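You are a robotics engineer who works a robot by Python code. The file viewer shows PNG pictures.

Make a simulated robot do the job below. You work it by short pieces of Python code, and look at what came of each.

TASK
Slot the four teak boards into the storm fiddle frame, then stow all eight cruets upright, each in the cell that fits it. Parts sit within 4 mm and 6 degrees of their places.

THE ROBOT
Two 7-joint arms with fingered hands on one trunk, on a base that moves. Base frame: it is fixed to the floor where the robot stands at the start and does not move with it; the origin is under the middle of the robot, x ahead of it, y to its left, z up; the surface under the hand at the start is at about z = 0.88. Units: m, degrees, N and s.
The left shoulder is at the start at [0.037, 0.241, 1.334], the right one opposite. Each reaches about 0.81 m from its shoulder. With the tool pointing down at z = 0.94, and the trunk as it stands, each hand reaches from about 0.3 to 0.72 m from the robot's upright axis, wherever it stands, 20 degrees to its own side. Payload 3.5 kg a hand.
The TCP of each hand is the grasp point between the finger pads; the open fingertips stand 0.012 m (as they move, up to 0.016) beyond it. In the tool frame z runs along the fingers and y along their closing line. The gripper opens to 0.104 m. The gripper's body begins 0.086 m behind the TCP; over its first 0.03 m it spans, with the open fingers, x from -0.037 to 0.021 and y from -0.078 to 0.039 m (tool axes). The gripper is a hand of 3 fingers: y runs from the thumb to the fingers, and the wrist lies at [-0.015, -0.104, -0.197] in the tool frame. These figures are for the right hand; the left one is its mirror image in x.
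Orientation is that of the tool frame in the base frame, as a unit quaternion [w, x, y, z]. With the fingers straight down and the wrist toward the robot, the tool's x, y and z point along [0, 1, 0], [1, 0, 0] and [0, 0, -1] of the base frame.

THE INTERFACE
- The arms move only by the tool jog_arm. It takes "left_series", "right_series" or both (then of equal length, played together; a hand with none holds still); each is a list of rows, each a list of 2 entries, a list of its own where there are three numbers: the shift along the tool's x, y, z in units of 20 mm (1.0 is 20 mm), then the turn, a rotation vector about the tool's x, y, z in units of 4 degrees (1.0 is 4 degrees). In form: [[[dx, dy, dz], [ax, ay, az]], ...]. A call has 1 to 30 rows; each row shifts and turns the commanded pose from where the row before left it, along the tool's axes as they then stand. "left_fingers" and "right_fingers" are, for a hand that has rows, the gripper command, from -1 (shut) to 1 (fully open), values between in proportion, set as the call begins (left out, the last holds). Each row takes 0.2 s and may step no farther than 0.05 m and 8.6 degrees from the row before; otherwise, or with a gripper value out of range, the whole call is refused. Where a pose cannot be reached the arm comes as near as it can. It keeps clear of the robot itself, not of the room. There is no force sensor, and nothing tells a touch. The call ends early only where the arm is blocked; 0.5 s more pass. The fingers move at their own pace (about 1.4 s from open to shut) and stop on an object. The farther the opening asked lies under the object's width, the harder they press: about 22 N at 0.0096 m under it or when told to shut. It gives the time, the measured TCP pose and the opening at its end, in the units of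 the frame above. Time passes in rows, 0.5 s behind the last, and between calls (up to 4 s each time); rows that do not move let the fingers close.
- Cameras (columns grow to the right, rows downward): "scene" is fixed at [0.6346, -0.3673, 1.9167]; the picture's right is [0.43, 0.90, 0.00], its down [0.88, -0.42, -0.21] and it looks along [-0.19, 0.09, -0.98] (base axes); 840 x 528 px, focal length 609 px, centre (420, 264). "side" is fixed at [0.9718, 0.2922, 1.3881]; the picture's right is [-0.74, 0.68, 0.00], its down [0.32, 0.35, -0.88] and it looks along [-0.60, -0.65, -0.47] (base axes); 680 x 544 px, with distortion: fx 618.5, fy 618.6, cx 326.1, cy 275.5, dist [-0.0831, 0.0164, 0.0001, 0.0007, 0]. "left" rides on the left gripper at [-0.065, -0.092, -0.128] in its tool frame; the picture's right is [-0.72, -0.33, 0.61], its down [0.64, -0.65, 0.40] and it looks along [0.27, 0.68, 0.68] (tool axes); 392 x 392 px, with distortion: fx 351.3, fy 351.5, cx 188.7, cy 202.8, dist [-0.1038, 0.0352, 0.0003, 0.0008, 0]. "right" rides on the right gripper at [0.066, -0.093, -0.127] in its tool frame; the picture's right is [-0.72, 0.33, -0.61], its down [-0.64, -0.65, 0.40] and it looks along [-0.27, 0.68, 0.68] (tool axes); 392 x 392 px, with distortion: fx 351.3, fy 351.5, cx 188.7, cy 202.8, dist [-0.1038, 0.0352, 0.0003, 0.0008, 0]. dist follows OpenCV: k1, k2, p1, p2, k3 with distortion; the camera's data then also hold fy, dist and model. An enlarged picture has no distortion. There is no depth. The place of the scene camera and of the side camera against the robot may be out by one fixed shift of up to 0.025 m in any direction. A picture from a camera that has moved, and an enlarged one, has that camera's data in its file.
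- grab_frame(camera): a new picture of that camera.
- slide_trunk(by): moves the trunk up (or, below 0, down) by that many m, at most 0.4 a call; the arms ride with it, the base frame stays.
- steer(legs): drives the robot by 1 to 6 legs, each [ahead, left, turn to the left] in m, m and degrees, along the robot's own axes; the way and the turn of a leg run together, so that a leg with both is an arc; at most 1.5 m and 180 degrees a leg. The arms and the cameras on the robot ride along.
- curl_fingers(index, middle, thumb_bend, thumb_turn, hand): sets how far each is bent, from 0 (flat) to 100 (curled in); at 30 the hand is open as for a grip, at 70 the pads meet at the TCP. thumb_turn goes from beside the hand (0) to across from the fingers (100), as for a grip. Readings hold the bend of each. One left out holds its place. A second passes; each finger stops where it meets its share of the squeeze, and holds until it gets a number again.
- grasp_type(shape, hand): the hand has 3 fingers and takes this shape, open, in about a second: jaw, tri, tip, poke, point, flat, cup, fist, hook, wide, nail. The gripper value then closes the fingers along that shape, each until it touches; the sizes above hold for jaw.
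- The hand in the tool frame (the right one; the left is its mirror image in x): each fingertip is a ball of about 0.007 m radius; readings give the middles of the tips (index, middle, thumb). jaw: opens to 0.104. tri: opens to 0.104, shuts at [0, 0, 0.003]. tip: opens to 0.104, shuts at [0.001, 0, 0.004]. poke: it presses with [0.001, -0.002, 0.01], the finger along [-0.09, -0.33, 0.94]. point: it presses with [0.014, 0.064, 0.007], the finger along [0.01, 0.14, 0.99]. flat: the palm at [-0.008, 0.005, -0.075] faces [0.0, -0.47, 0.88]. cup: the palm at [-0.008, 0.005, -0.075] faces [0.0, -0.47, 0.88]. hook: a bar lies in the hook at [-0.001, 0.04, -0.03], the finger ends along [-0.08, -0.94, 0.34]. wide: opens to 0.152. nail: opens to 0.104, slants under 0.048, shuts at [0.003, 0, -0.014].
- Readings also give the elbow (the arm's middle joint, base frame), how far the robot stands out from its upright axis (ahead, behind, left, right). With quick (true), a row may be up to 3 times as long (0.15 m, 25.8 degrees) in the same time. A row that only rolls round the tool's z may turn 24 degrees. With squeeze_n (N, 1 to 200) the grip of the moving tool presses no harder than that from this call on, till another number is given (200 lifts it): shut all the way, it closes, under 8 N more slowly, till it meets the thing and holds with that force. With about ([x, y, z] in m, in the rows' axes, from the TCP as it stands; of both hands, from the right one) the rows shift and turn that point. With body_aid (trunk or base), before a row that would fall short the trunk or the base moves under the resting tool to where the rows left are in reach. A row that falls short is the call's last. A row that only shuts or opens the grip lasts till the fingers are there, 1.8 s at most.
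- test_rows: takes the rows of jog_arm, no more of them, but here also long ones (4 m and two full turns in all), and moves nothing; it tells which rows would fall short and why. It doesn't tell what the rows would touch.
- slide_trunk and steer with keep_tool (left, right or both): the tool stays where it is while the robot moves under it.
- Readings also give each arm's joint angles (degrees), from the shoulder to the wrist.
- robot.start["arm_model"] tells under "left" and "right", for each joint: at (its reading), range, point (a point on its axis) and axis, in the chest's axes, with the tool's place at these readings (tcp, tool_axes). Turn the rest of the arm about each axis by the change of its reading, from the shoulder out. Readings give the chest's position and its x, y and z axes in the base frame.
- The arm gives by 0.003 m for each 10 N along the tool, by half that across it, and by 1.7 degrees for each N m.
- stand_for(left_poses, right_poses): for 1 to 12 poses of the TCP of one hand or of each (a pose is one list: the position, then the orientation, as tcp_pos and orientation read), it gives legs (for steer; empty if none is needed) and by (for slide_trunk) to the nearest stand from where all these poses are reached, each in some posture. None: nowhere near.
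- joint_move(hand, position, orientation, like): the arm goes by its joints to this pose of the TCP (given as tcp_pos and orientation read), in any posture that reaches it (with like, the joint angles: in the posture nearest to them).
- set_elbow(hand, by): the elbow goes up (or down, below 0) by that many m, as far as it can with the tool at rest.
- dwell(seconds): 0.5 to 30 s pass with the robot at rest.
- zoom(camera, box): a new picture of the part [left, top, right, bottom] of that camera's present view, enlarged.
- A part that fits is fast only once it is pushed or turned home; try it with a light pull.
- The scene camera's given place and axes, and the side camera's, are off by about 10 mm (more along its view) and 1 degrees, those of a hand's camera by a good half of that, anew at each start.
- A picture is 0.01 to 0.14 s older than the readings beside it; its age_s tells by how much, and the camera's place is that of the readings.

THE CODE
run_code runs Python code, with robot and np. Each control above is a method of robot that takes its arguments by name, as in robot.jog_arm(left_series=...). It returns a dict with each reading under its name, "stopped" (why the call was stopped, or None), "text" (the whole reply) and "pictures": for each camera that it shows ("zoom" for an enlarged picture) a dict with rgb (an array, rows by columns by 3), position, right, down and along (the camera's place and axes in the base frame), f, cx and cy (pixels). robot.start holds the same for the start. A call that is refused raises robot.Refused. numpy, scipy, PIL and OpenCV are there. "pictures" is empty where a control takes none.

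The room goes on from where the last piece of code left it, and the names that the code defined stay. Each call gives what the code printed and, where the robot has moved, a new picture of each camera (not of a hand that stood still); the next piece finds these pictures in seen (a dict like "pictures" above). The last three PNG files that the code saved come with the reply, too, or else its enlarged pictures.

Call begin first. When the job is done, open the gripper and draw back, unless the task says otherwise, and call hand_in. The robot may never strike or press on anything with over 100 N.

Request:
begin()

```text
The code runs in /workdir/runs/start0.
time_s: 0.0
left_tcp_pos: [0.4718, 0.0129, 1.2266]
left_orientation: [0.0, 0.707, 0.707, 0.001]
left_grip_width: 0.1037
left_shape: jaw
left_bend: [30.0, 30.0, 30.0, 97.0]
left_fingertips: [[-0.0064, 0.0582, 0.0035], [0.0113, 0.0597, 0.0039], [-0.0005, -0.0591, 0.0025]]
left_joint angles: [78.3, 8.7, -56.3, 103.8, 40.2, -115.2, 67.3]
left_elbow: [0.3348, 0.262, 1.2761]
right_tcp_pos: [0.3496, -0.4474, 1.1526]
right_orientation: [0.0, 0.707, 0.707, 0.0]
right_grip_width: 0.1036
right_shape: jaw
right_bend: [30.0, 30.0, 30.0, 97.0]
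right_fingertips: [[0.0064, 0.0585, 0.0036], [-0.0114, 0.0589, 0.0041], [-0.0002, -0.0589, 0.0024]]
right_joint angles: [1.6, 143.0, -38.5, 128.6, 64.1, 0.9, 64.6]
right_elbow: [0.0649, -0.4337, 1.5652]
trunk travel left (down, up): [-0.429, 0.325]
robot x, y, heading: [-0.0027, 0.0016, 0.2]
stands out: [0.549, 0.24, 0.327, 0.522]
chest position: [0.017, 0.001, 1.3354]
chest axes: [[0.9989, 0.0, -0.0475], [0.0, 1.0, 0.0], [0.0475, 0.0, 0.9989]]
at 0 s; pictures: scene, right, left, side
```

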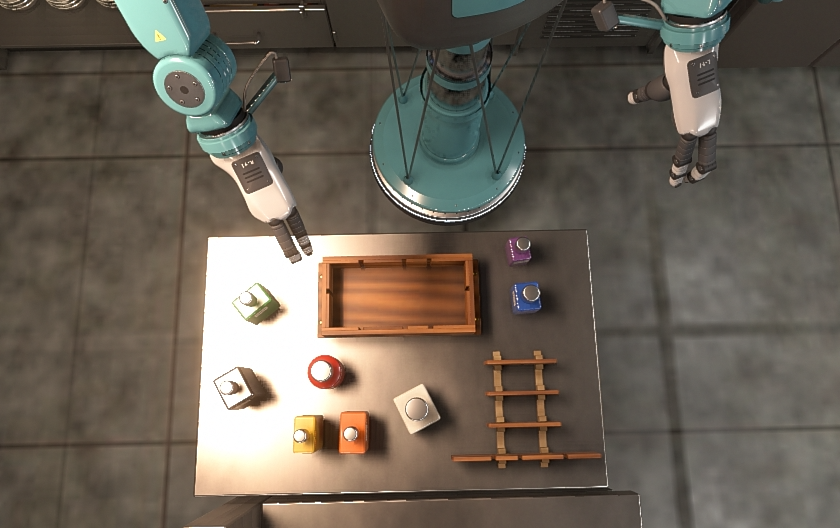

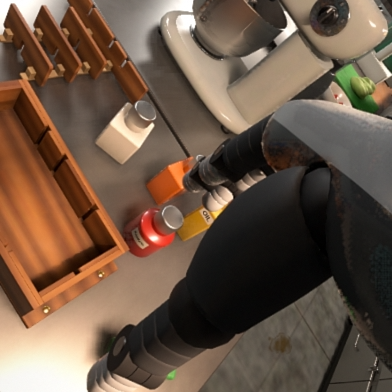

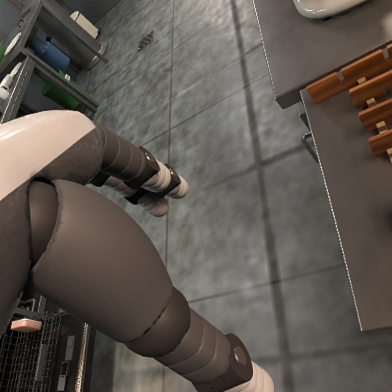

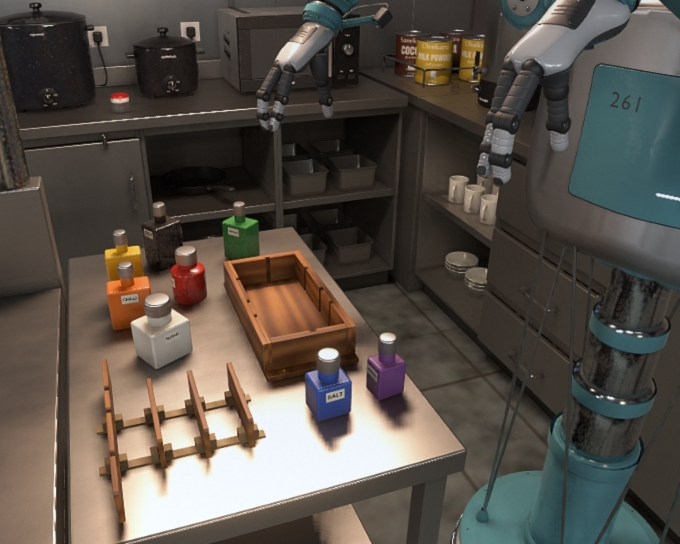

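```python
import json
from PIL import Image
print({k:v for k,v in robot.start.items() if k not in ('pictures','text')})
for k,p in robot.start['pictures'].items():
    print(k,{a:b for a,b in p.items() if a!='rgb'})
def zs(cam,box,name):
    r=robot.zoom(camera=cam,box=box)
    p=r['pictures']['zoom']
    Image.fromarray(p['rgb']).save(name)
    print(name,p['rgb'].shape,{a:b for a,b in p.items() if a!='rgb'})
    return p
z1=zs('scene',[305,235,495,355],'z1.png')
z2=zs('scene',[440,340,620,480],'z2.png')
z3=zs('side',[200,235,380,395],'z3.png')
```

```text
{'stopped': None, 'time_s': 0.0, 'left_tcp_pos': [0.4718, 0.0129, 1.2266], 'left_orientation': [0.0, 0.707, 0.707, 0.001], 'left_grip_width': 0.1037, 'left_shape': 'jaw', 'left_bend': [30.0, 30.0, 30.0, 97.0], 'left_fingertips': [[-0.0064, 0.0582, 0.0035], [0.0113, 0.0597, 0.0039], [-0.0005, -0.0591, 0.0025]], 'left_joint angles': [78.3, 8.7, -56.3, 103.8, 40.2, -115.2, 67.3], 'left_elbow': [0.3348, 0.262, 1.2761], 'right_tcp_pos': [0.3496, -0.4474, 1.1526], 'right_orientation': [0.0, 0.707, 0.707, 0.0], 'right_grip_width': 0.1036, 'right_shape': 'jaw', 'right_bend': [30.0, 30.0, 30.0, 97.0], 'right_fingertips': [[0.0064, 0.0585, 0.0036], [-0.0114, 0.0589, 0.0041], [-0.0002, -0.0589, 0.0024]], 'right_joint angles': [1.6, 143.0, -38.5, 128.6, 64.1, 0.9, 64.6], 'right_elbow': [0.0649, -0.4337, 1.5652], 'trunk travel left (down, up)': [-0.429, 0.325], 'robot x, y, heading': [-0.0027, 0.0016, 0.2], 'stands out': [0.549, 0.24, 0.327, 0.522], 'chest position': [0.017, 0.001, 1.3354], 'chest axes': [[0.9989, 0.0, -0.0475], [0.0, 1.0, 0.0], [0.0475, 0.0, 0.9989]], 'arm_model': {'left': {'at': [78.31, 8.69, -56.34, 103.85, 40.23, -115.17, 67.31], 'range': [[-66.0, 170.0], [-23.0, 147.0], [-147.0, 147.0], [2.0, 144.0], [-164.0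, 164.0], [-115.0, 115.0], [-172.0, 172.0]], 'point': [[0.02, 0.1735, 0.0], [0.02, 0.2405, 0.0], [0.1076, 0.2542, -0.0181], [0.3187, 0.2624, -0.0455], [0.3471, 0.1866, 0.0014], [0.3465, 0.0285, 0.1056], [0.3816, 0.0285, 0.0633]], 'axis': [[0.0, -1.0, 0.0], [0.2026, 0.0, 0.9793], [-0.968, -0.151, 0.2003], [-0.0867, -0.5478, -0.8321], [0.0032, 0.8351, -0.5501], [-0.7096, -0.3857, -0.5896], [-0.6391, -0.0001, 0.7692]], 'slides': [False, False, False, False, False, False, False], 'tcp': [0.4601, 0.0134, -0.0865], 'tool_axes': [[-0.0001, 1.0, 0.0], [0.9989, 0.0001, 0.0475], [0.0475, 0.0, -0.9989]]}, 'right': {'at': [1.61, 142.97, -38.48, 128.56, 64.05, 0.85, 64.62], 'range': [[-66.0, 170.0], [-23.0, 147.0], [-147.0, 147.0], [2.0, 144.0], [-164.0, 164.0], [-115.0, 115.0], [-172.0, 172.0]], 'point': [[0.02, -0.1735, 0.0], [0.02, -0.2405, 0.0], [0.018, -0.295, 0.0722], [0.036, -0.4364, 0.2306], [0.1062, -0.46, 0.1733], [0.2263, -0.4625, 0.0269], [0.2614, -0.4625, -0.0154]], 'axis': [[0.0, -1.0, 0.0], [-0.9996, 0.0, -0.0281], [-0.0224, -0.6022, 0.798], [0.6087, 0.625, 0.4887], [0.6342, -0.0131, -0.7731], [0.695, -0.4284, 0.5774], [0.6391, 0.0003, -0.7691]], 'slides': [False, False, False, False, False, False, False], 'tcp': [0.34, -0.4473, -0.1651], 'tool_axes': [[-0.0004, 1.0, 0.0001], [0.9989, 0.0004, 0.0476], [0.0476, 0.0001, -0.9989]]}}}
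scene {'position': array([ 0.6346, -0.3673,  1.9167]), 'right': array([0.4287, 0.9034, 0.    ]), 'down': array([ 0.883 , -0.419 , -0.2115]), 'along': array([-0.1911,  0.0907, -0.9774]), 'f': 608.9, 'cx': 420.0, 'cy': 264.0, 'age_s': 0.027}
right {'position': array([ 0.2563, -0.3813,  1.2811]), 'right': array([ 0.3256, -0.7185,  0.6146]), 'down': array([-0.652 , -0.6415, -0.4044]), 'along': array([ 0.6848, -0.2691, -0.6772]), 'f': 351.3, 'cx': 188.7, 'cy': 202.8, 'fy': 351.5, 'dist': array([-0.1038,  0.0352,  0.0003,  0.0008,  0.    ]), 'model': 'radial', 'age_s': 0.023}
left {'position': array([ 0.3797, -0.0524,  1.356 ]), 'right': array([-0.3264, -0.7195, -0.6131]), 'down': array([-0.6532,  0.6405, -0.4039]), 'along': array([ 0.6832,  0.2686, -0.6791]), 'f': 351.3, 'cx': 188.7, 'cy': 202.8, 'fy': 351.5, 'dist': array([-0.1038,  0.0352,  0.0003,  0.0008,  0.    ]), 'model': 'radial', 'age_s': 0.033}
side {'position': array([0.9718, 0.2922, 1.3881]), 'right': array([-0.7351,  0.678 ,  0.    ]), 'down': array([ 0.3218,  0.3488, -0.8802]), 'along': array([-0.5968, -0.647 , -0.4746]), 'f': 618.5, 'cx': 326.1, 'cy': 275.5, 'fy': 618.6, 'dist': array([-0.0831,  0.0164,  0.0001,  0.0007,  0.    ]), 'model': 'radial', 'age_s': 0.041}
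z1.png (528, 840, 3) {'position': array([ 0.6346, -0.3673,  1.9167]), 'right': array([0.4287, 0.9034, 0.    ]), 'down': array([ 0.883 , -0.419 , -0.2115]), 'along': array([-0.1911,  0.0907, -0.9774]), 'f': 2679.1, 'cx': 508.0, 'cy': 127.6, 'age_s': 0.027}
z2.png (528, 840, 3) {'position': array([ 0.6346, -0.3673,  1.9167]), 'right': array([0.4287, 0.9034, 0.    ]), 'down': array([ 0.883 , -0.419 , -0.2115]), 'along': array([-0.1911,  0.0907, -0.9774]), 'f': 2296.4, 'cx': 5.1, 'cy': -286.6, 'age_s': 0.027}
z3.png (545, 680, 3) {'position': array([0.9718, 0.2922, 1.3881]), 'right': array([-0.7351,  0.678 ,  0.    ]), 'down': array([ 0.3218,  0.3488, -0.8802]), 'along': array([-0.5968, -0.647 , -0.4746]), 'f': 2095.8, 'cx': 463.4, 'cy': 137.7, 'age_s': 0.041}
at 0 s; pictures: z1.png, z2.png, z3.png
```

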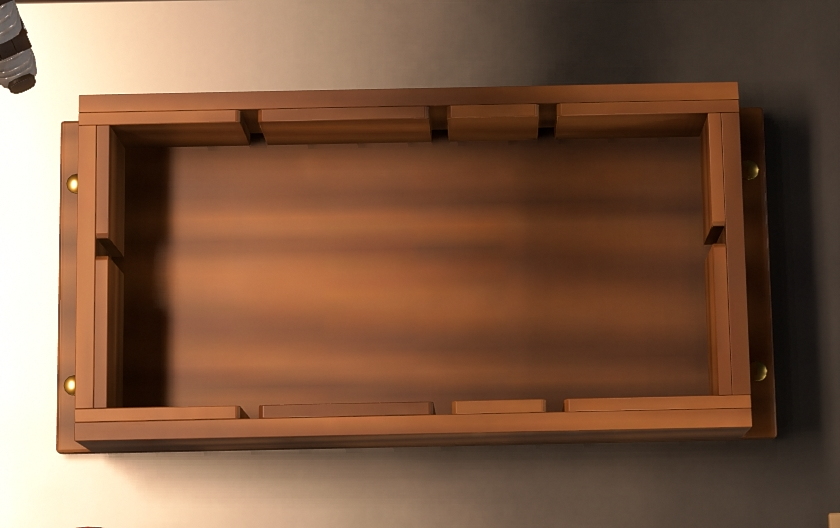

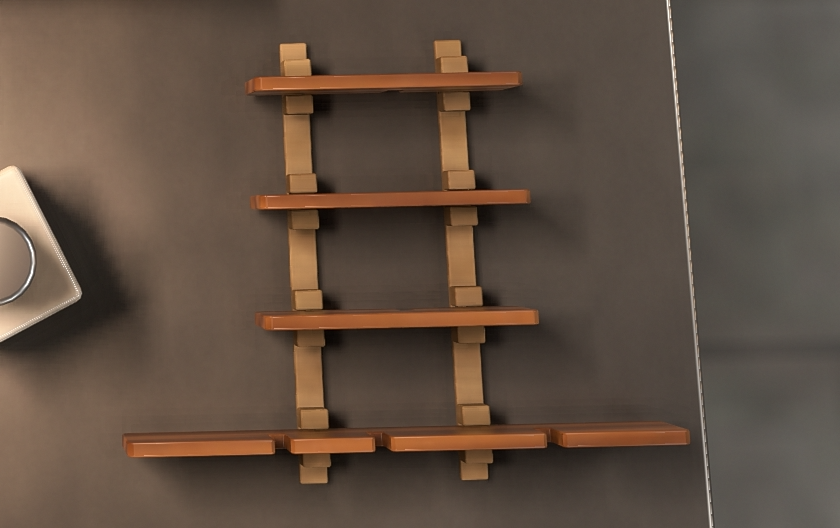

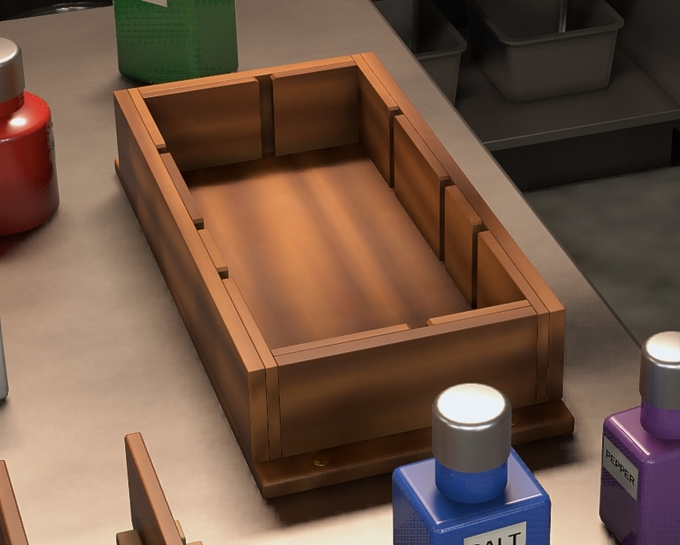

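```python
z4=zs('side',[80,345,290,535],'z4.png')
z5=zs('side',[90,190,280,380],'z5.png')
z6=zs('scene',[200,270,460,470],'z6.png')
```

```text
z4.png (545, 680, 3) {'position': array([0.9718, 0.2922, 1.3881]), 'right': array([-0.7351,  0.678 ,  0.    ]), 'down': array([ 0.3218,  0.3488, -0.8802]), 'along': array([-0.5968, -0.647 , -0.4746]), 'f': 1709.5, 'cx': 740.0, 'cy': -192.4, 'age_s': 0.041}
z5.png (545, 680, 3) {'position': array([0.9718, 0.2922, 1.3881]), 'right': array([-0.7351,  0.678 ,  0.    ]), 'down': array([ 0.3218,  0.3488, -0.8802]), 'along': array([-0.5968, -0.647 , -0.4746]), 'f': 1750.0, 'cx': 744.3, 'cy': 245.2, 'age_s': 0.041}
z6.png (528, 840, 3) {'position': array([ 0.6346, -0.3673,  1.9167]), 'right': array([0.4287, 0.9034, 0.    ]), 'down': array([ 0.883 , -0.419 , -0.2115]), 'along': array([-0.1911,  0.0907, -0.9774]), 'f': 1607.5, 'cx': 657.6, 'cy': -15.8, 'age_s': 0.027}
at 0 s; pictures: z4.png, z5.png, z6.png
```

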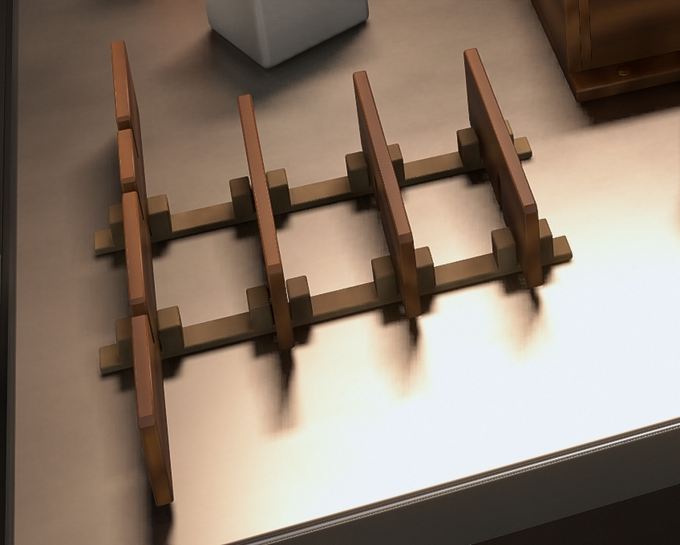

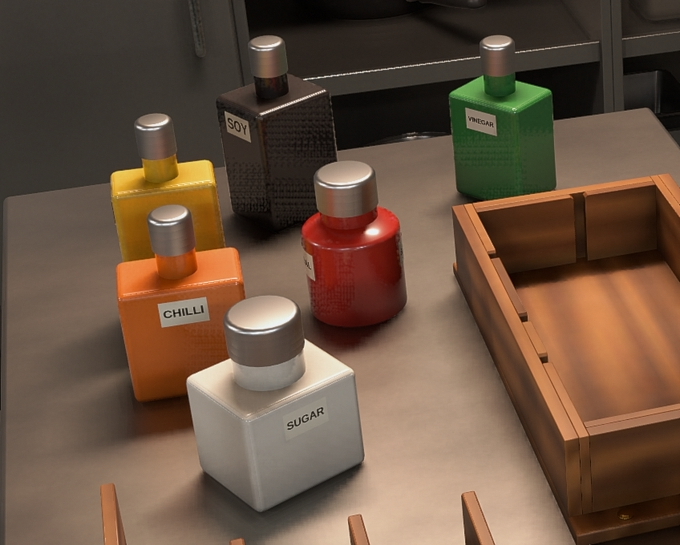

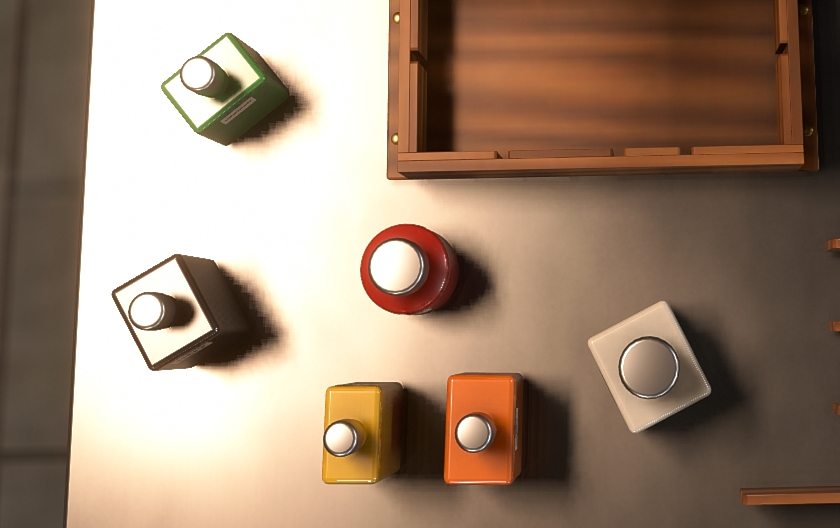

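```python
z7=zs('right',[0,0,160,130],'z7.png')
z8=zs('left',[290,30,392,170],'z8.png')
z9=zs('scene',[470,225,590,325],'z9.png')
```

```text
z7.png (392, 392, 3) {'position': array([ 0.2563, -0.3813,  1.2811]), 'right': array([ 0.3256, -0.7185,  0.6146]), 'down': array([-0.652 , -0.6415, -0.4044]), 'along': array([ 0.6848, -0.2691, -0.6772]), 'f': 803.7, 'cx': 458.0, 'cy': 496.0, 'age_s': 0.023}
z8.png (392, 392, 3) {'position': array([ 0.3797, -0.0524,  1.356 ]), 'right': array([-0.3264, -0.7195, -0.6131]), 'down': array([-0.6532,  0.6405, -0.4039]), 'along': array([ 0.6832,  0.2686, -0.6791]), 'f': 923.9, 'cx': -178.4, 'cy': 478.9, 'age_s': 0.033}
z9.png (528, 840, 3) {'position': array([ 0.6346, -0.3673,  1.9167]), 'right': array([0.4287, 0.9034, 0.    ]), 'down': array([ 0.883 , -0.419 , -0.2115]), 'along': array([-0.1911,  0.0907, -0.9774]), 'f': 3214.9, 'cx': -160.8, 'cy': 205.9, 'age_s': 0.027}
at 0 s; pictures: z7.png, z8.png, z9.png
```

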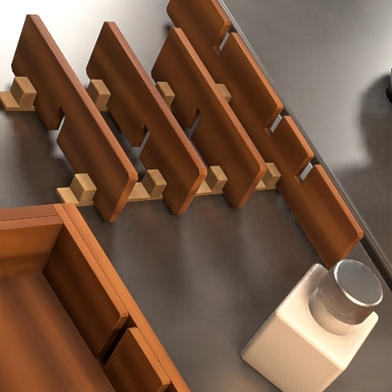

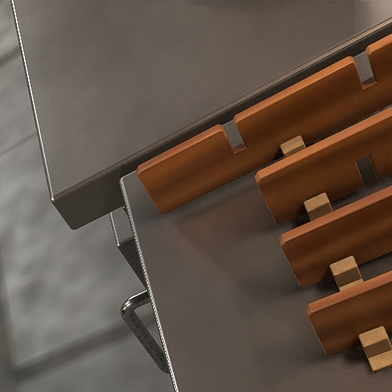

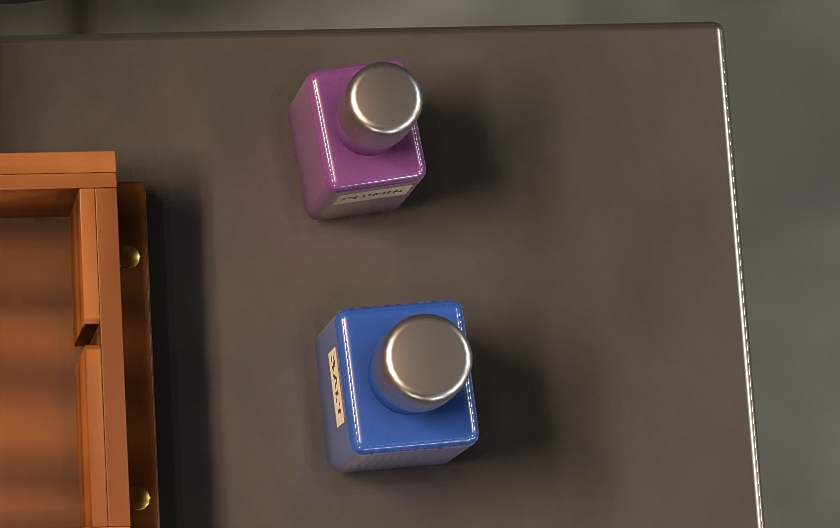

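```python
import cv2
from scipy.spatial.transform import Rotation as Rot
from scipy.optimize import least_squares
np.set_printoptions(precision=4,suppress=True,linewidth=160)
def Rcam(p): return np.stack([p['right'],p['down'],p['along']],1)
def ray(p,u,v):
    fy=p.get('fy',p['f'])
    if 'dist' in p:
        K=np.array([[p['f'],0,p['cx']],[0,fy,p['cy']],[0,0,1]])
        xy=cv2.undistortPoints(np.array([[[u,v]]],float),K,np.array(p['dist']))[0,0]
    else: xy=np.array([(u-p['cx'])/p['f'],(v-p['cy'])/fy])
    d=Rcam(p)@np.array([xy[0],xy[1],1]); return np.array(p['position']),d/np.linalg.norm(d)
def onz(p,u,v,z):
    o,d=ray(p,u,v); return o+d*(z-o[2])/d[2]
def proj(p,X):
    X=np.atleast_2d(X); c=(X-p['position'])@Rcam(p); x=c[:,0]/c[:,2]; y=c[:,1]/c[:,2]
    if 'dist' in p:
        k1,k2,p1,p2,k3=p['dist']; r2=x*x+y*y; s=1+k1*r2+k2*r2**2+k3*r2**3
        x,y=x*s+2*p1*x*y+p2*(r2+2*x*x), y*s+p1*(r2+2*y*y)+2*p2*x*y
    return np.stack([p['f']*x+p['cx'],p.get('fy',p['f'])*y+p['cy']],1)
def tri(obs):
    A=np.zeros((3,3));b=np.zeros(3)
    for p,u,v in obs:
        o,d=ray(p,u,v);M=np.eye(3)-np.outer(d,d);A+=M;b+=M@o
    X=np.linalg.solve(A,b)
    e=[np.linalg.norm(np.cross(X-ray(p,u,v)[0],ray(p,u,v)[1])) for p,u,v in obs]
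    return X,np.array(e)
# frame outer top corners
for a,b in [((79,96),(372,53)),((738,82),(564,309)),((751,408),(250,372)),((75,422),(114,91))]:
    print(tri([(z1,*a),(z3,*b)]))
print('base corners')
print(tri([(z1,777,437),(z3,266,489)]), tri([(z1,763,108),(z3,574,420)]))
print('boards')
print(tri([(z2,688,437),(z4,148,418)]), tri([(z2,130,450),(z4,118,42)]))
print(tri([(z2,520,78),(z4,531,205)]), tri([(z2,255,85),(z4,470,50)]))
print('caps')
for n,a,b in [('green',(197,73),(497,43)),('soy',(147,311),(267,44)),('yellow',(340,438),(154,122)),('orange',(474,432),(169,215)),('red',(395,266),(344,173)),('white',(649,367),(262,313))]:
    print(n,tri([(z6,*a),(z5,*b)]))
print('blue',tri([(z9,428,359),(z3,471,404)]),'purple',tri([(z9,386,97),(z3,668,348)]))
S=robot.start['pictures']
for a,b in [((587,230),(465,449)),((208,237),(293,227)),((195,494),(69,259))]:
    print('table',tri([(S['scene'],*a),(S['side'],*b)]))
```

```text
(array([ 0.3679, -0.4201,  0.9343]), array([0.0063, 0.0063]))
(array([ 0.4665, -0.1924,  0.9351]), array([0.0031, 0.0031]))
(array([ 0.5805, -0.2435,  0.933 ]), array([0.0056, 0.0056]))
(array([ 0.4823, -0.4713,  0.9339]), array([0.0092, 0.0092]))
base corners
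(array([ 0.589 , -0.2317,  0.8877]), array([0.002, 0.002])) (array([ 0.4721, -0.1801,  0.8906]), array([0.0029, 0.0029]))
boards
(array([ 0.8384, -0.1516,  0.9257]), array([0.0001, 0.0001])) (array([ 0.7472, -0.3634,  0.9255]), array([0.0034, 0.0034]))
(array([ 0.6792, -0.1461,  0.929 ]), array([0.0005, 0.0005])) (array([ 0.6348, -0.2497,  0.9264]), array([0.002, 0.002]))
caps
green (array([ 0.3918, -0.5511,  0.9856]), array([0.0077, 0.0077]))
soy (array([ 0.5077, -0.6251,  0.994 ]), array([0.0075, 0.0075]))
yellow (array([ 0.6168, -0.5521,  0.9996]), array([0.0062, 0.0062]))
orange (array([ 0.6451, -0.4866,  0.9781]), array([0.0056, 0.0056]))
red (array([ 0.5403, -0.4923,  0.9657]), array([0.0061, 0.0061]))
white (array([ 0.6538, -0.3818,  0.969 ]), array([0.004, 0.004]))
blue (array([ 0.5676, -0.1404,  0.965 ]), array([0.0012, 0.0012])) purple (array([ 0.4918, -0.1159,  0.9662]), array([0.0029, 0.0029]))
table (array([0.504 , 0.0187, 0.8852]), array([0.0008, 0.0008]))
table (array([ 0.2371, -0.5908,  0.8833]), array([0.0086, 0.0086]))
table (array([ 0.6291, -0.7655,  0.8792]), array([0.011, 0.011]))
at 0 s; pictures: none, as the robot has not moved
```

```python
def Rdown(psi):
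    a=np.radians(psi); y=np.array([np.cos(a),np.sin(a),0]); z=np.array([0,0,-1.]); return np.stack([np.cross(y,z),y,z],1)
def q_of(R):
    q=Rot.from_matrix(R).as_quat(); return [float(q[3]),float(q[0]),float(q[1]),float(q[2])]
def R_of(q): return Rot.from_quat([q[1],q[2],q[3],q[0]]).as_matrix()
def pose(p,psi): return [float(x) for x in p]+q_of(Rdown(psi))
A0=-23.4
ps=[pose([0.793,-0.2575,0.915],A0),pose([0.793,-0.2575,1.0],A0),pose([0.47,-0.33,1.0],A0+180),pose([0.47,-0.33,0.92],A0+180)]
for h in ('left','right'):
    for sel in (ps[:2],ps[2:],ps):
        try:
            r=robot.stand_for(**{h+'_poses':sel}); print(h,r['text'])
        except Exception as e: print(h,e)
print(robot.start['text'][:300])
print([m for m in dir(robot) if not m.startswith('_')])
```

```text
left legs: [[0.225, -0.15, 0.0], [0.0, 0.0, -15.0]]
by: -0.1
left legs: [[0.15, -0.3, 0.0]]
by: -0.2
left legs: [[0.15, -0.225, 0.0], [0.0, 0.0, -15.0]]
by: -0.2
right legs: [[0.15, 0.0, 0.0]]
by: -0.2
right legs: [[0.075, 0.0, 0.0]]
by: -0.1
right legs: [[0.15, 0.0, 0.0]]
by: -0.2
time_s: 0.0
left_tcp_pos: [0.4718, 0.0129, 1.2266]
left_orientation: [0.0, 0.707, 0.707, 0.001]
left_grip_width: 0.1037
left_shape: jaw
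left_bend: [30.0, 30.0, 30.0, 97.0]
left_fingertips: [[-0.0064, 0.0582, 0.0035], [0.0113, 0.0597, 0.0039], [-0.0005, -0.0591, 0.0025]]
left_joint angles: [78.3, 8.7
['Refused', 'start']
at 0 s; pictures: scene, side
```

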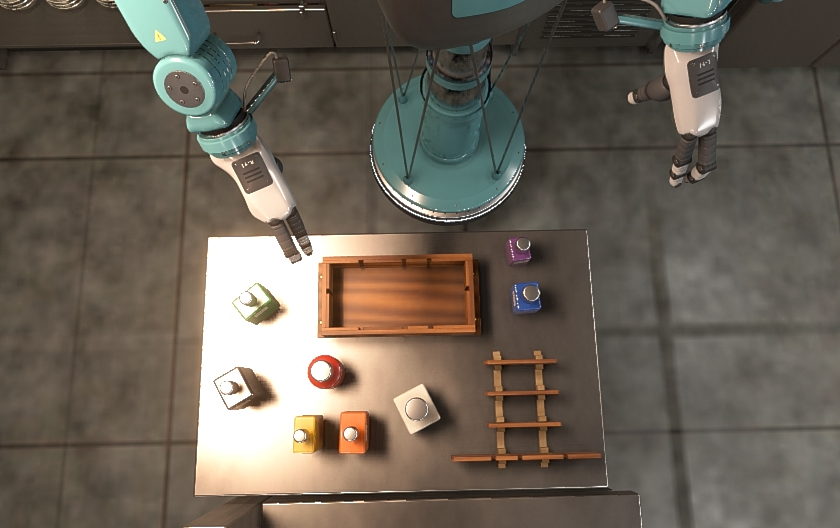

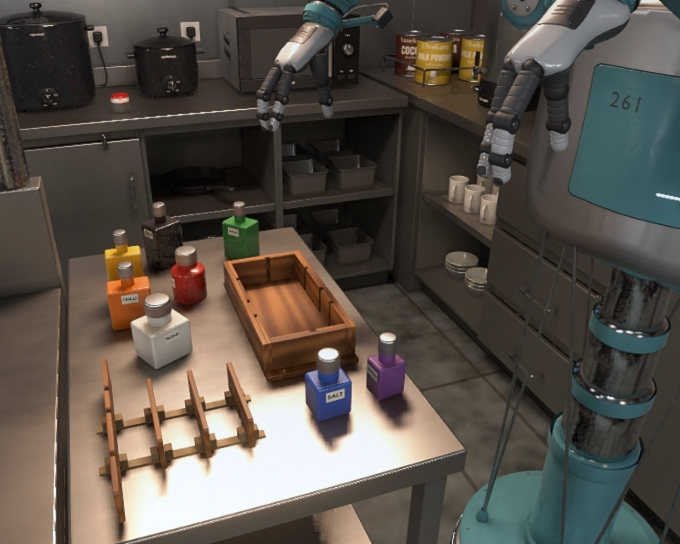

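```python
ST={'last':robot.start}
CMD={}
def upd(r):
    if r is not None and 'right_tcp_pos' in r: ST['last']=r
    return r
def meas(h):
    r=ST['last']; return np.array(r[h+'_tcp_pos']),R_of(r[h+'_orientation'])
def sync(h=None):
    for k in ([h] if h else ['left','right']): CMD[k]=meas(k)
sync()
def yaw_of(R): return np.degrees(np.arctan2(R[1,1],R[0,1]))
def rows_between(p0,R0,p1,R1,step=0.02,astep=6.,n=None,turn=None,ease=False):
    rv=Rot.from_matrix(R0.T@R1).as_rotvec() if turn is None else np.array(turn)
    if n is None: n=max(1,int(np.ceil(max(np.linalg.norm(p1-p0)/step,np.degrees(np.linalg.norm(rv))/astep)-1e-9)))
    s=np.linspace(0,1,n+1)
    rows=[];R=R0
    for i in range(n):
        ds=s[i+1]-s[i]
        d=R.T@((p1-p0)*ds)
        rows.append([[float(x) for x in d/0.02],[float(x) for x in np.degrees(rv*ds)/4]])
        R=R@Rot.from_rotvec(rv*ds).as_matrix()
    return rows
ZERO=[[0,0,0],[0,0,0]]
def gval(w): return float(np.clip(w/0.104*2-1,-1,1))
def state(h,r=None):
    r=r or ST['last']; p=np.array(r[h+'_tcp_pos']);R=R_of(r[h+'_orientation'])
    tilt=np.degrees(Rot.from_matrix(R@Rdown(yaw_of(R)).T).as_rotvec())
    print(h,'t',r['time_s'],'pos',p,'yaw %.2f'%yaw_of(R),'tilt',tilt[:2].round(2),'err mm',((p-CMD[h][0])*1000).round(1),'w',r[h+'_grip_width'],'J',r[h+'_joint angles'],'stopped',r['stopped'])
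def go(h,p=None,R=None,step=0.02,astep=6.,w=None,n=None,turn=None,hold=0,quiet=False,**kw):
    p0,R0=CMD[h]
    p=p0 if p is None else np.array(p,float)
    R=R0 if R is None else (Rdown(R) if np.isscalar(R) else R)
    rows=rows_between(p0,R0,p,R,step,astep,n,turn)+[ZERO]*hold
    for i in range(0,len(rows),30):
        a={h+'_series':rows[i:i+30]}
        if w is not None: a[h+'_fingers']=gval(w)
        r=upd(robot.jog_arm(**a,**kw))
        if r['stopped']:
            print('STOPPED',r['stopped']); sync(h); state(h); return r
    CMD[h]=(p,R)
    if not quiet: state(h)
    return r
def test(h,p,R,turn=None):
    p0,R0=CMD[h]; R=Rdown(R) if np.isscalar(R) else R
    rows=rows_between(p0,R0,np.array(p,float),R,n=12,turn=turn)
    print(robot.test_rows(**{h+'_series':rows})['text'])
r=go('right',[0.40,-0.42,1.17],0)
print(r['text'])
```

```text
right t 2.7 pos [ 0.3985 -0.4198  1.1711] yaw 0.00 tilt [0. 0.] err mm [-1.5  0.2  1.1] w 0.1036 J [-6.8, 146.4, -25.8, 123.7, 129.0, -2.0, 9.6] stopped None
time_s: 2.7
left_tcp_pos: [0.4719, 0.013, 1.2267]
left_orientation: [0.0, 0.707, 0.707, 0.001]
left_grip_width: 0.1037
left_shape: jaw
left_bend: [30.0, 30.0, 30.0, 97.0]
left_fingertips: [[-0.0064, 0.0582, 0.0035], [0.0113, 0.0597, 0.0039], [-0.0005, -0.0591, 0.0025]]
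left_joint angles: [78.2, 8.7, -56.4, 103.9, 40.2, -115.1, 67.3]
left_elbow: [0.3334, 0.2651, 1.2738]
right_tcp_pos: [0.3985, -0.4198, 1.1711]
right_orientation: [0.0, 0.707, 0.707, 0.0]
right_grip_width: 0.1036
right_shape: jaw
right_bend: [30.0, 30.0, 30.0, 97.0]
right_fingertips: [[0.0064, 0.0585, 0.0036], [-0.0114, 0.0589, 0.0041], [-0.0002, -0.0589, 0.0024]]
right_joint angles: [-6.8, 146.4, -25.8, 123.7, 129.0, -2.0, 9.6]
right_elbow: [0.1021, -0.4172, 1.573]
right joints allow a turn about the tool's z of: [0.0, -360.0]
trunk travel left (down, up): [-0.429, 0.325]
robot x, y, heading: [-0.0027, 0.0016, 0.2]
stands out: [0.549, 0.24, 0.327, 0.497]
chest position: [0.0163, 0.0, 1.3358]
chest axes: [[0.9989, 0.0, -0.0472], [0.0, 1.0, -0.0001], [0.0472, 0.0001, 0.9989]]
at 3 s; pictures: scene, right, side
```

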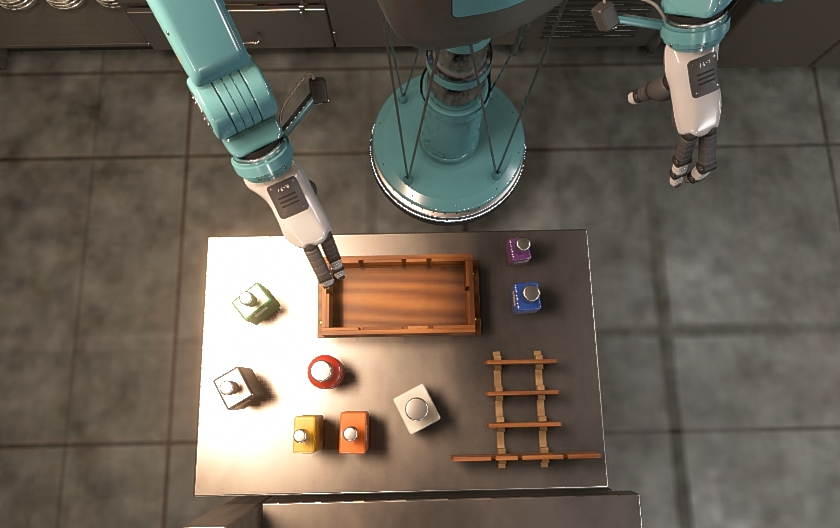

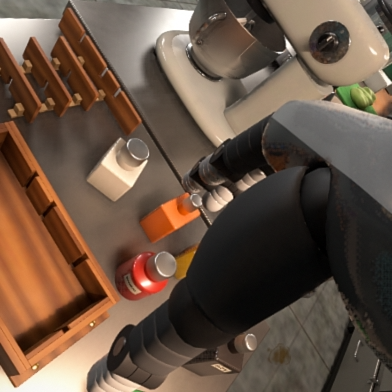

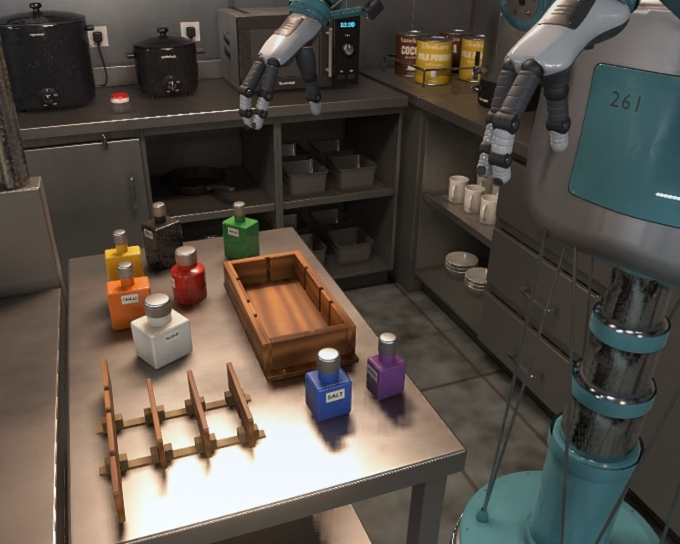

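```python
AM=robot.start['arm_model']
def fk_chest(h,q):
    m=AM[h]; Rt=np.eye(3); t=np.zeros(3); pts=[]
    for i in range(7):
        ax=np.array(m['axis'][i]); ax/=np.linalg.norm(ax); pt=np.array(m['point'][i])
        pts.append(Rt@pt+t)
        Ri=Rot.from_rotvec(ax*np.radians(q[i]-m['at'][i])).as_matrix()
        t=Rt@(pt-Ri@pt)+t; Rt=Rt@Ri
    return Rt@np.array(m['tcp'])+t, Rt@np.array(m['tool_axes']).T, np.array(pts)
def chest(r=None):
    r=r or ST['last']; return np.array(r['chest position']),np.array(r['chest axes']).T
def fk(h,q,ch=None):
    c,C=ch or chest(); p,R,pts=fk_chest(h,q); return c+C@p,C@R,pts@C.T+c
print(fk('right',ST['last']['right_joint angles']))
r=upd(robot.slide_trunk(by=-0.1,keep_tool='right'))
print(r['text'])
print(fk('right',ST['last']['right_joint angles']))
```

```text
(array([ 0.3988, -0.4202,  1.1715]), array([[ 0.0004,  1.    ,  0.0006],
       [ 1.    , -0.0004, -0.0002],
       [-0.0002,  0.0006, -1.    ]]), array([[ 0.0363, -0.1735,  1.3349],
       [ 0.0363, -0.2405,  1.3349],
       [ 0.0488, -0.2906,  1.4092],
       [ 0.1021, -0.4178,  1.5716],
       [ 0.175 , -0.4363,  1.5158],
       [ 0.2942, -0.4353,  1.3687],
       [ 0.3273, -0.4353,  1.3248]]))
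time_s: 4.8
left_tcp_pos: [0.4721, 0.0136, 1.1271]
left_orientation: [0.0, 0.707, 0.707, 0.001]
left_grip_width: 0.1037
left_shape: jaw
left_bend: [30.0, 30.0, 30.0, 97.0]
left_fingertips: [[-0.0064, 0.0582, 0.0035], [0.0113, 0.0597, 0.0039], [-0.0005, -0.0591, 0.0025]]
left_joint angles: [84.2, 11.0, -60.3, 108.4, 45.3, -115.1, 73.8]
left_elbow: [0.3542, 0.2753, 1.1904]
right_tcp_pos: [0.3983, -0.4196, 1.1715]
right_orientation: [0.0, 0.707, 0.707, 0.001]
right_grip_width: 0.1036
right_shape: jaw
right_bend: [30.0, 30.0, 30.0, 97.0]
right_fingertips: [[0.0064, 0.0585, 0.0036], [-0.0114, 0.0589, 0.0041], [-0.0002, -0.0589, 0.0024]]
right_joint angles: [17.4, 144.1, -22.8, 121.4, 134.1, -26.4, 4.7]
right_elbow: [0.0358, -0.4253, 1.4753]
trunk travel left (down, up): [-0.33, 0.424]
robot x, y, heading: [-0.0027, 0.0016, 0.2]
stands out: [0.549, 0.24, 0.339, 0.502]
chest position: [0.0365, 0.0009, 1.2377]
chest axes: [[0.9947, 0.0, -0.1025], [0.0, 1.0, 0.0], [0.1025, 0.0, 0.9947]]
(array([ 0.399 , -0.4188,  1.1716]), array([[-0.0014,  1.    ,  0.0026],
       [ 1.    ,  0.0014, -0.0001],
       [-0.0001,  0.0026, -1.    ]]), array([[ 0.0564, -0.1726,  1.2356],
       [ 0.0564, -0.2396,  1.2356],
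       [ 0.0418, -0.2927,  1.3075],
       [ 0.0348, -0.4255,  1.474 ],
       [ 0.1247, -0.4412,  1.453 ],
       [ 0.294 , -0.4341,  1.3685],
       [ 0.3272, -0.4341,  1.3247]]))
at 5 s; pictures: scene, left, side
```

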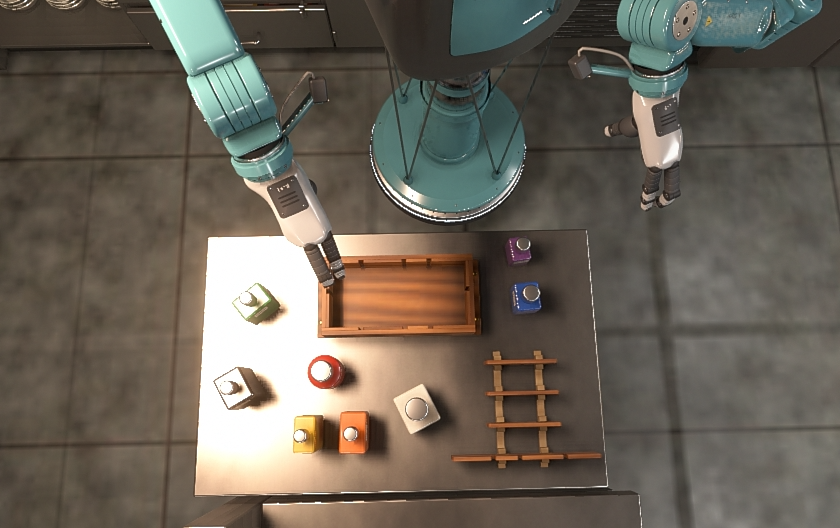

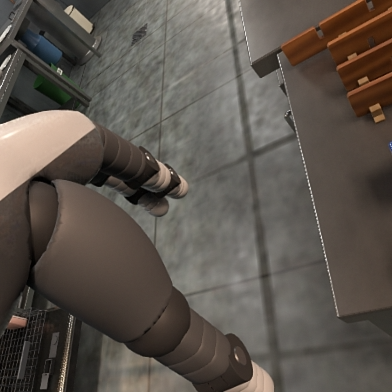

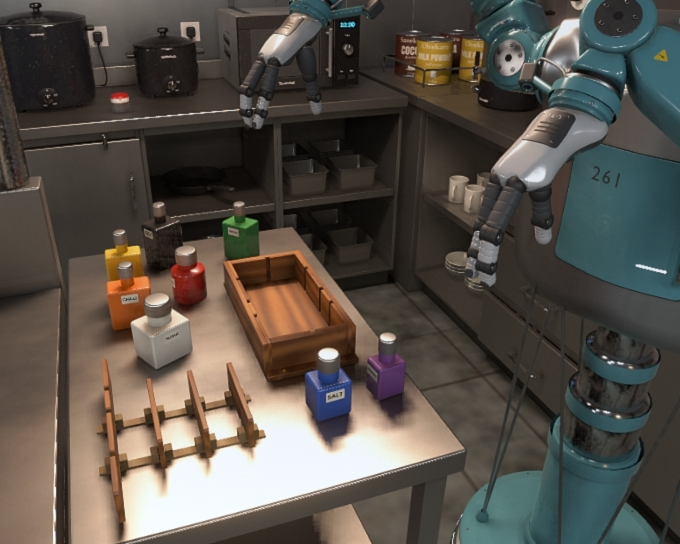

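```python
def chest_at(x,y,hd,dz):
    tilt=np.radians(2.72-31.6*dz); Rz=Rot.from_euler('z',hd,degrees=True).as_matrix()
    c=np.array([x,y,0])+Rz@np.array([0.0165-0.2*dz,0,1.3355+0.98*dz]); return c,Rz@Rot.from_euler('y',tilt).as_matrix()
def ik(h,p,R,ch,q0=None,tries=4,seed=0):
    rg=np.array(AM[h]['range']); lo,hi=rg[:,0],rg[:,1]; rs=np.random.RandomState(seed); best=None
    def f(q):
        pp,RR,_=fk(h,q,ch); mg=np.minimum(q-lo,hi-q)
        return np.r_[(pp-p)*1000,Rot.from_matrix(RR@R.T).as_rotvec()*300,np.maximum(0,35-mg)*0.02]
    for t in range(tries):
        s=np.clip(q0,lo+.1,hi-.1) if (q0 is not None and t==0) else lo+(hi-lo)*(0.2+0.6*rs.rand(7))
        o=least_squares(f,s,bounds=(lo,hi),max_nfev=40)
        if best is None or o.cost<best.cost: best=o
        if best.cost<0.02: break
    q=best.x; e=np.linalg.norm(f(q)[:6]); return q,e,np.min(np.minimum(q-lo,hi-q))
Uv=np.array([np.cos(np.radians(A0)),np.sin(np.radians(A0)),0]);Vv=np.array([-Uv[1],Uv[0],0])
def UV(u,v,z=0): return u*Uv+v*Vv+np.array([0,0,z])
import time;t0=time.time()
targets=[('Lpick',UV(.83,.082,.915),A0),('Lup',UV(.83,.082,1.0),A0),('Lpl_up',UV(.56,-.114,1.0),A0+180),('Lpl',UV(.56,-.114,.92),A0+180),('S+',UV(.567,-.15,.92),A0+90),('S-',UV(.567,-.1,.92),A0-90),('soy',UV(.714,-.372,.98),A0)]
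for (u,v,hd,dz) in [(.15,.15,A0,-.1),(.17,.1,A0,-.15),(.17,.1,0,-.1),(.17,.2,A0,-.1),(.15,.05,0,-.2)]:
    b=UV(u,v); ch=chest_at(b[0],b[1],hd,dz); print('stand',u,v,hd,dz)
    for n,p,ps_ in targets:
        q,e,m=ik('right',p,Rdown(ps_),ch,q0=np.array([50,50,0,60,0,0,0.]),tries=3); print('  ',n,q.round(0),'e %.1f m %.0f'%(e,m))
print(time.time()-t0)
```

```text
stand 0.15 0.15 -23.4 -0.1
   Lpick [ 82.   6. -89.  46.  51. -55.  53.] e 0.0 m 29
   Lup [ 86.   8. -78.  54.  49. -67.  49.] e 0.0 m 31
   Lpl_up [ 100.   42. -104.   87.  -60.  106.   46.] e 0.0 m 9
   Lpl [  95.   39. -111.   83.  -63.   96.   40.] e 0.0 m 19
   S+ [ 72.  69. -82.  97. 116. -62. -74.] e 0.0 m 47
   S- [  92.   36. -109.  111.   71. -108.  167.] e 0.0 m 5
   soy [ 47.  58. -21.  72.  62. -67.  -5.] e 0.0 m 48
stand 0.17 0.1 -23.4 -0.15
   Lpick [ 86.   5. -85.  57.  47. -67.  60.] e 0.0 m 28
   Lup [ 95.   5. -83.  60.  54. -74.  57.] e 0.0 m 28
   Lpl_up [ 116.   37. -114.   96.  -47.   99.   53.] e 0.1 m 16
   Lpl [ 104.   37. -113.   95.  -56.   94.   52.] e 0.0 m 21
   S+ [ 59.  68. -57. 112. 106. -69. -55.] e 0.0 m 32
   S- [  96.   31. -102.  115.   81. -115.  172.] e 16.0 m 0
   soy [ 43.  61. -15.  91.  60. -76.   8.] e 0.0 m 39
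stand 0.17 0.1 0 -0.1
   Lpick [ 51.  33. -43.  88.  21. -83.  56.] e 0.0 m 32
   Lup [ 65.  38. -51.  93.  33. -91.  60.] e 0.0 m 24
   Lpl_up [-30. 119.  14. 118. -47.  80.  49.] e 0.0 m 26
   Lpl [  87.   76. -103.  113.  -69.   90.   58.] e 0.0 m 25
   S+ [ 48. 107. -78. 123. 129. -36. -82.] e 0.0 m 21
   S- [  11.  -23.   13.  134.  -72. -115.   58.] e 3.7 m 0
   soy [ 46. 116. -75. 101.  97. -20.  14.] e 0.0 m 31
stand 0.17 0.2 -23.4 -0.1
   Lpick [ 71.  16. -69.  63.  36. -64.  48.] e 0.0 m 39
   Lup [ 77.  18. -64.  69.  40. -75.  45.] e 0.0 m 40
   Lpl_up [ 111.   48. -119.   92.  -57.  101.   38.] e 0.0 m 14
   Lpl [  97.   47. -115.   88.  -65.   95.   37.] e 0.0 m 20
   S+ [ 55.  74. -62.  96. -65.  69. 100.] e 0.0 m 46
   S- [  96.   45. -115.  118.   69. -104.  165.] e 0.0 m 7
   soy [ 46.  60. -18.  65.  67. -66. -15.] e 0.0 m 49
stand 0.15 0.05 0 -0.2
   Lpick [ 75.  33. -58.  87.  34. -91.  63.] e 0.0 m 24
   Lup [ 86.  33. -59.  86.  42. -98.  61.] e 0.0 m 17
   Lpl_up [-20. 125.  24. 116. -34.  90.  55.] e 0.0 m 22
   Lpl [-36. 120.  30. 117. -45.  82.  57.] e 0.0 m 27
   S+ [ 50. 113. -57. 132. 129. -45. -63.] e 0.0 m 12
   S- [ 145.   39. -147.  127.  110.  -88.  172.] e 47.0 m 0
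   soy [ 81. 116. -72. 108.  86. -54.  21.] e 0.0 m 31
10.632754802703857
at 5 s; pictures: none, as the robot has not moved
```

```python
sync('left')
test('left',[0.36,0.40,1.12],0)
r=go('left',[0.36,0.40,1.12],0,step=0.03)
print(r['stands out'],r['left_elbow'])
```

```text
every row is in reach
left fingertips at the last pose, as now bent (base frame): [[0.419, 0.394, 1.116], [0.42, 0.411, 1.115], [0.302, 0.4, 1.118]]
left t 8.0 pos [0.3604 0.3993 1.1205] yaw -0.08 tilt [0. 0.] err mm [ 0.4 -0.7  0.5] w 0.1037 J [88.7, 103.5, -63.9, 134.6, 84.5, -71.0, 34.4] stopped None
[0.475, 0.24, 0.607, 0.502] [0.0151, 0.5389, 1.2498]
at 8 s; pictures: scene, left, side
```

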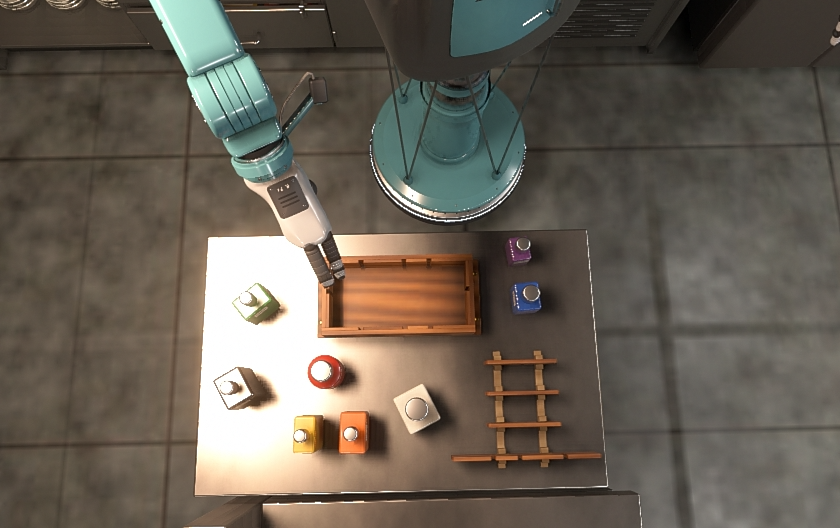

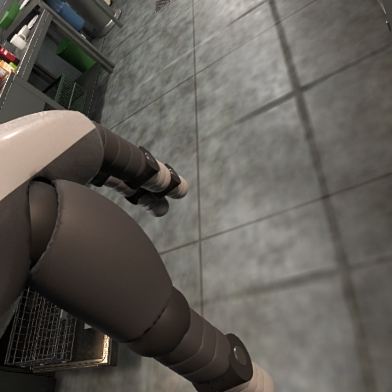

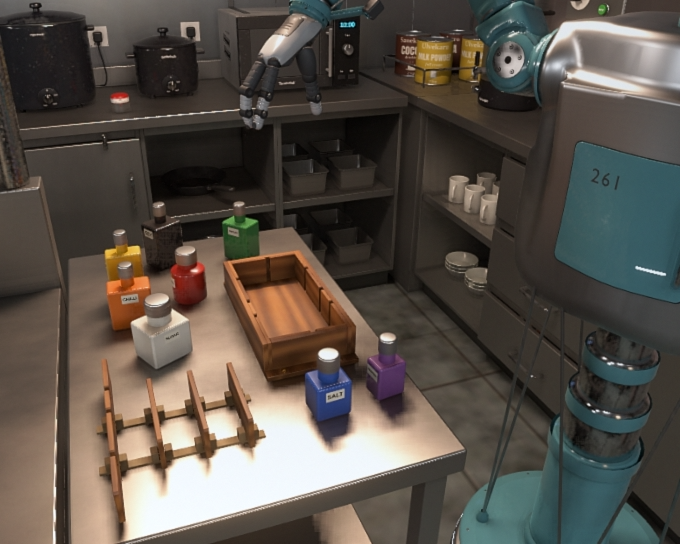

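```python
def zq(cam,box): return robot.zoom(camera=cam,box=[float(b) for b in box])['pictures']['zoom']
def save(p,name): Image.fromarray(p['rgb'] if isinstance(p,dict) else p).save(name)
def zat(cam,X,half):
    p=seen[cam] if cam in seen else robot.start['pictures'][cam]
    u,v=proj(p,X)[0]; H,W=p['rgb'].shape[:2]; hw=half; hh=half*H/W
    u=np.clip(u,hw,W-hw); v=np.clip(v,hh,H-hh)
    return zq(cam,[u-hw,v-hh,u+hw,v+hh])
REF={}
REF['sc_frame']=z1;REF['sd_frame']=z3;REF['sc_rack']=z2;REF['sd_rack']=z4;REF['sd_cr']=z5;REF['sc_cr']=z6;REF['sc_bp']=z9
REF['sc_g']=zq('scene',[186,260,326,348]);REF['sc_s']=zq('scene',[170,344,310,432]);REF['sc_yo']=zq('scene',[262,385,402,473]);REF['sc_rw']=zq('scene',[302,348,442,436])
REF['sd_bp']=zq('side',[285,325,425,437]);REF['sd_ys']=zq('side',[85,192,225,304]);REF['sd_ow']=zq('side',[85,257,225,369]);REF['sd_g']=zq('side',[165,195,305,307])
save(REF['sc_yo'],'a.png');save(REF['sc_rw'],'b.png');save(REF['sd_bp'],'c.png')
```

```text
at 8 s; pictures: a.png, b.png, c.png
```

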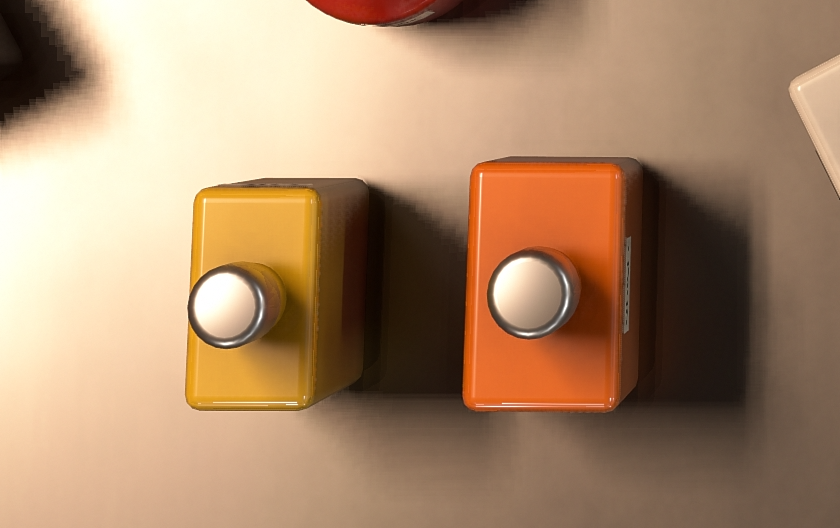

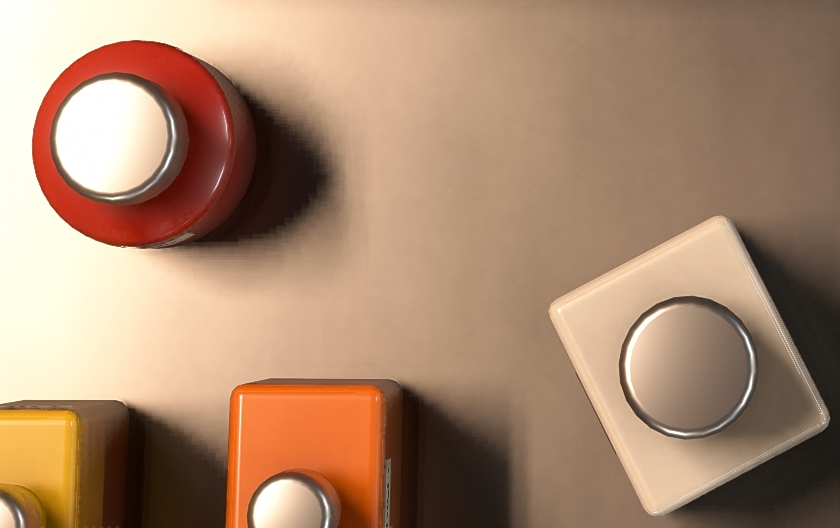

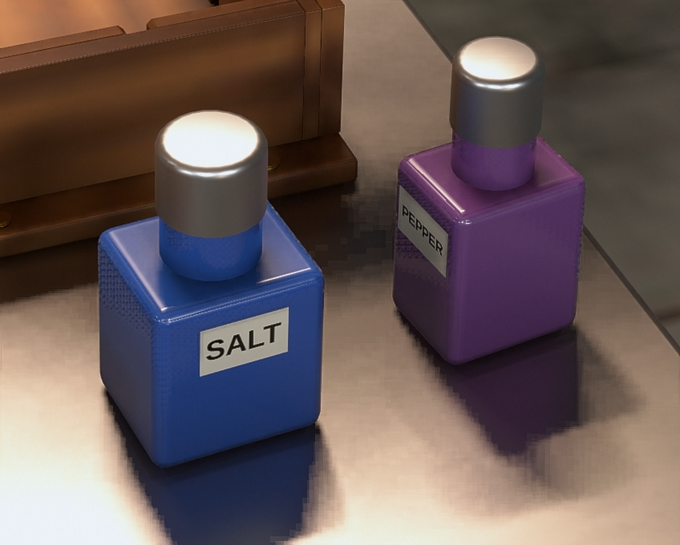

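```python
r=upd(robot.steer(legs=[[0.197,0.078,0],[0,0,-10]]))
sync()
print(r['text'])
```

```text
time_s: 10.6
left_tcp_pos: [0.6219, 0.4073, 1.12]
left_orientation: [-0.001, 0.766, 0.643, 0.0]
left_grip_width: 0.1037
left_shape: jaw
left_bend: [30.0, 30.0, 30.0, 97.0]
left_fingertips: [[-0.0064, 0.0582, 0.0035], [0.0113, 0.0597, 0.0039], [-0.0005, -0.0591, 0.0025]]
left_joint angles: [88.7, 103.4, -63.9, 134.8, 84.4, -71.1, 34.5]
left_elbow: [0.307, 0.6053, 1.2488]
right_tcp_pos: [0.5164, -0.4069, 1.1714]
right_orientation: [0.001, 0.766, 0.642, 0.001]
right_grip_width: 0.1036
right_shape: jaw
right_bend: [30.0, 30.0, 30.0, 97.0]
right_fingertips: [[0.0064, 0.0585, 0.0036], [-0.0114, 0.0589, 0.0041], [-0.0002, -0.0589, 0.0024]]
right_joint angles: [17.9, 144.1, -22.7, 121.2, 134.3, -27.1, 4.6]
right_elbow: [0.1573, -0.3477, 1.4703]
trunk travel left (down, up): [-0.329, 0.425]
robot x, y, heading: [0.1979, 0.0779, -10.2]
stands out: [0.475, 0.24, 0.607, 0.502]
chest position: [0.2344, 0.0714, 1.2353]
chest axes: [[0.9791, -0.1743, -0.1051], [0.1753, 0.9845, 0.0003], [0.1034, -0.0187, 0.9945]]
at 11 s; pictures: scene, right, left, side
```

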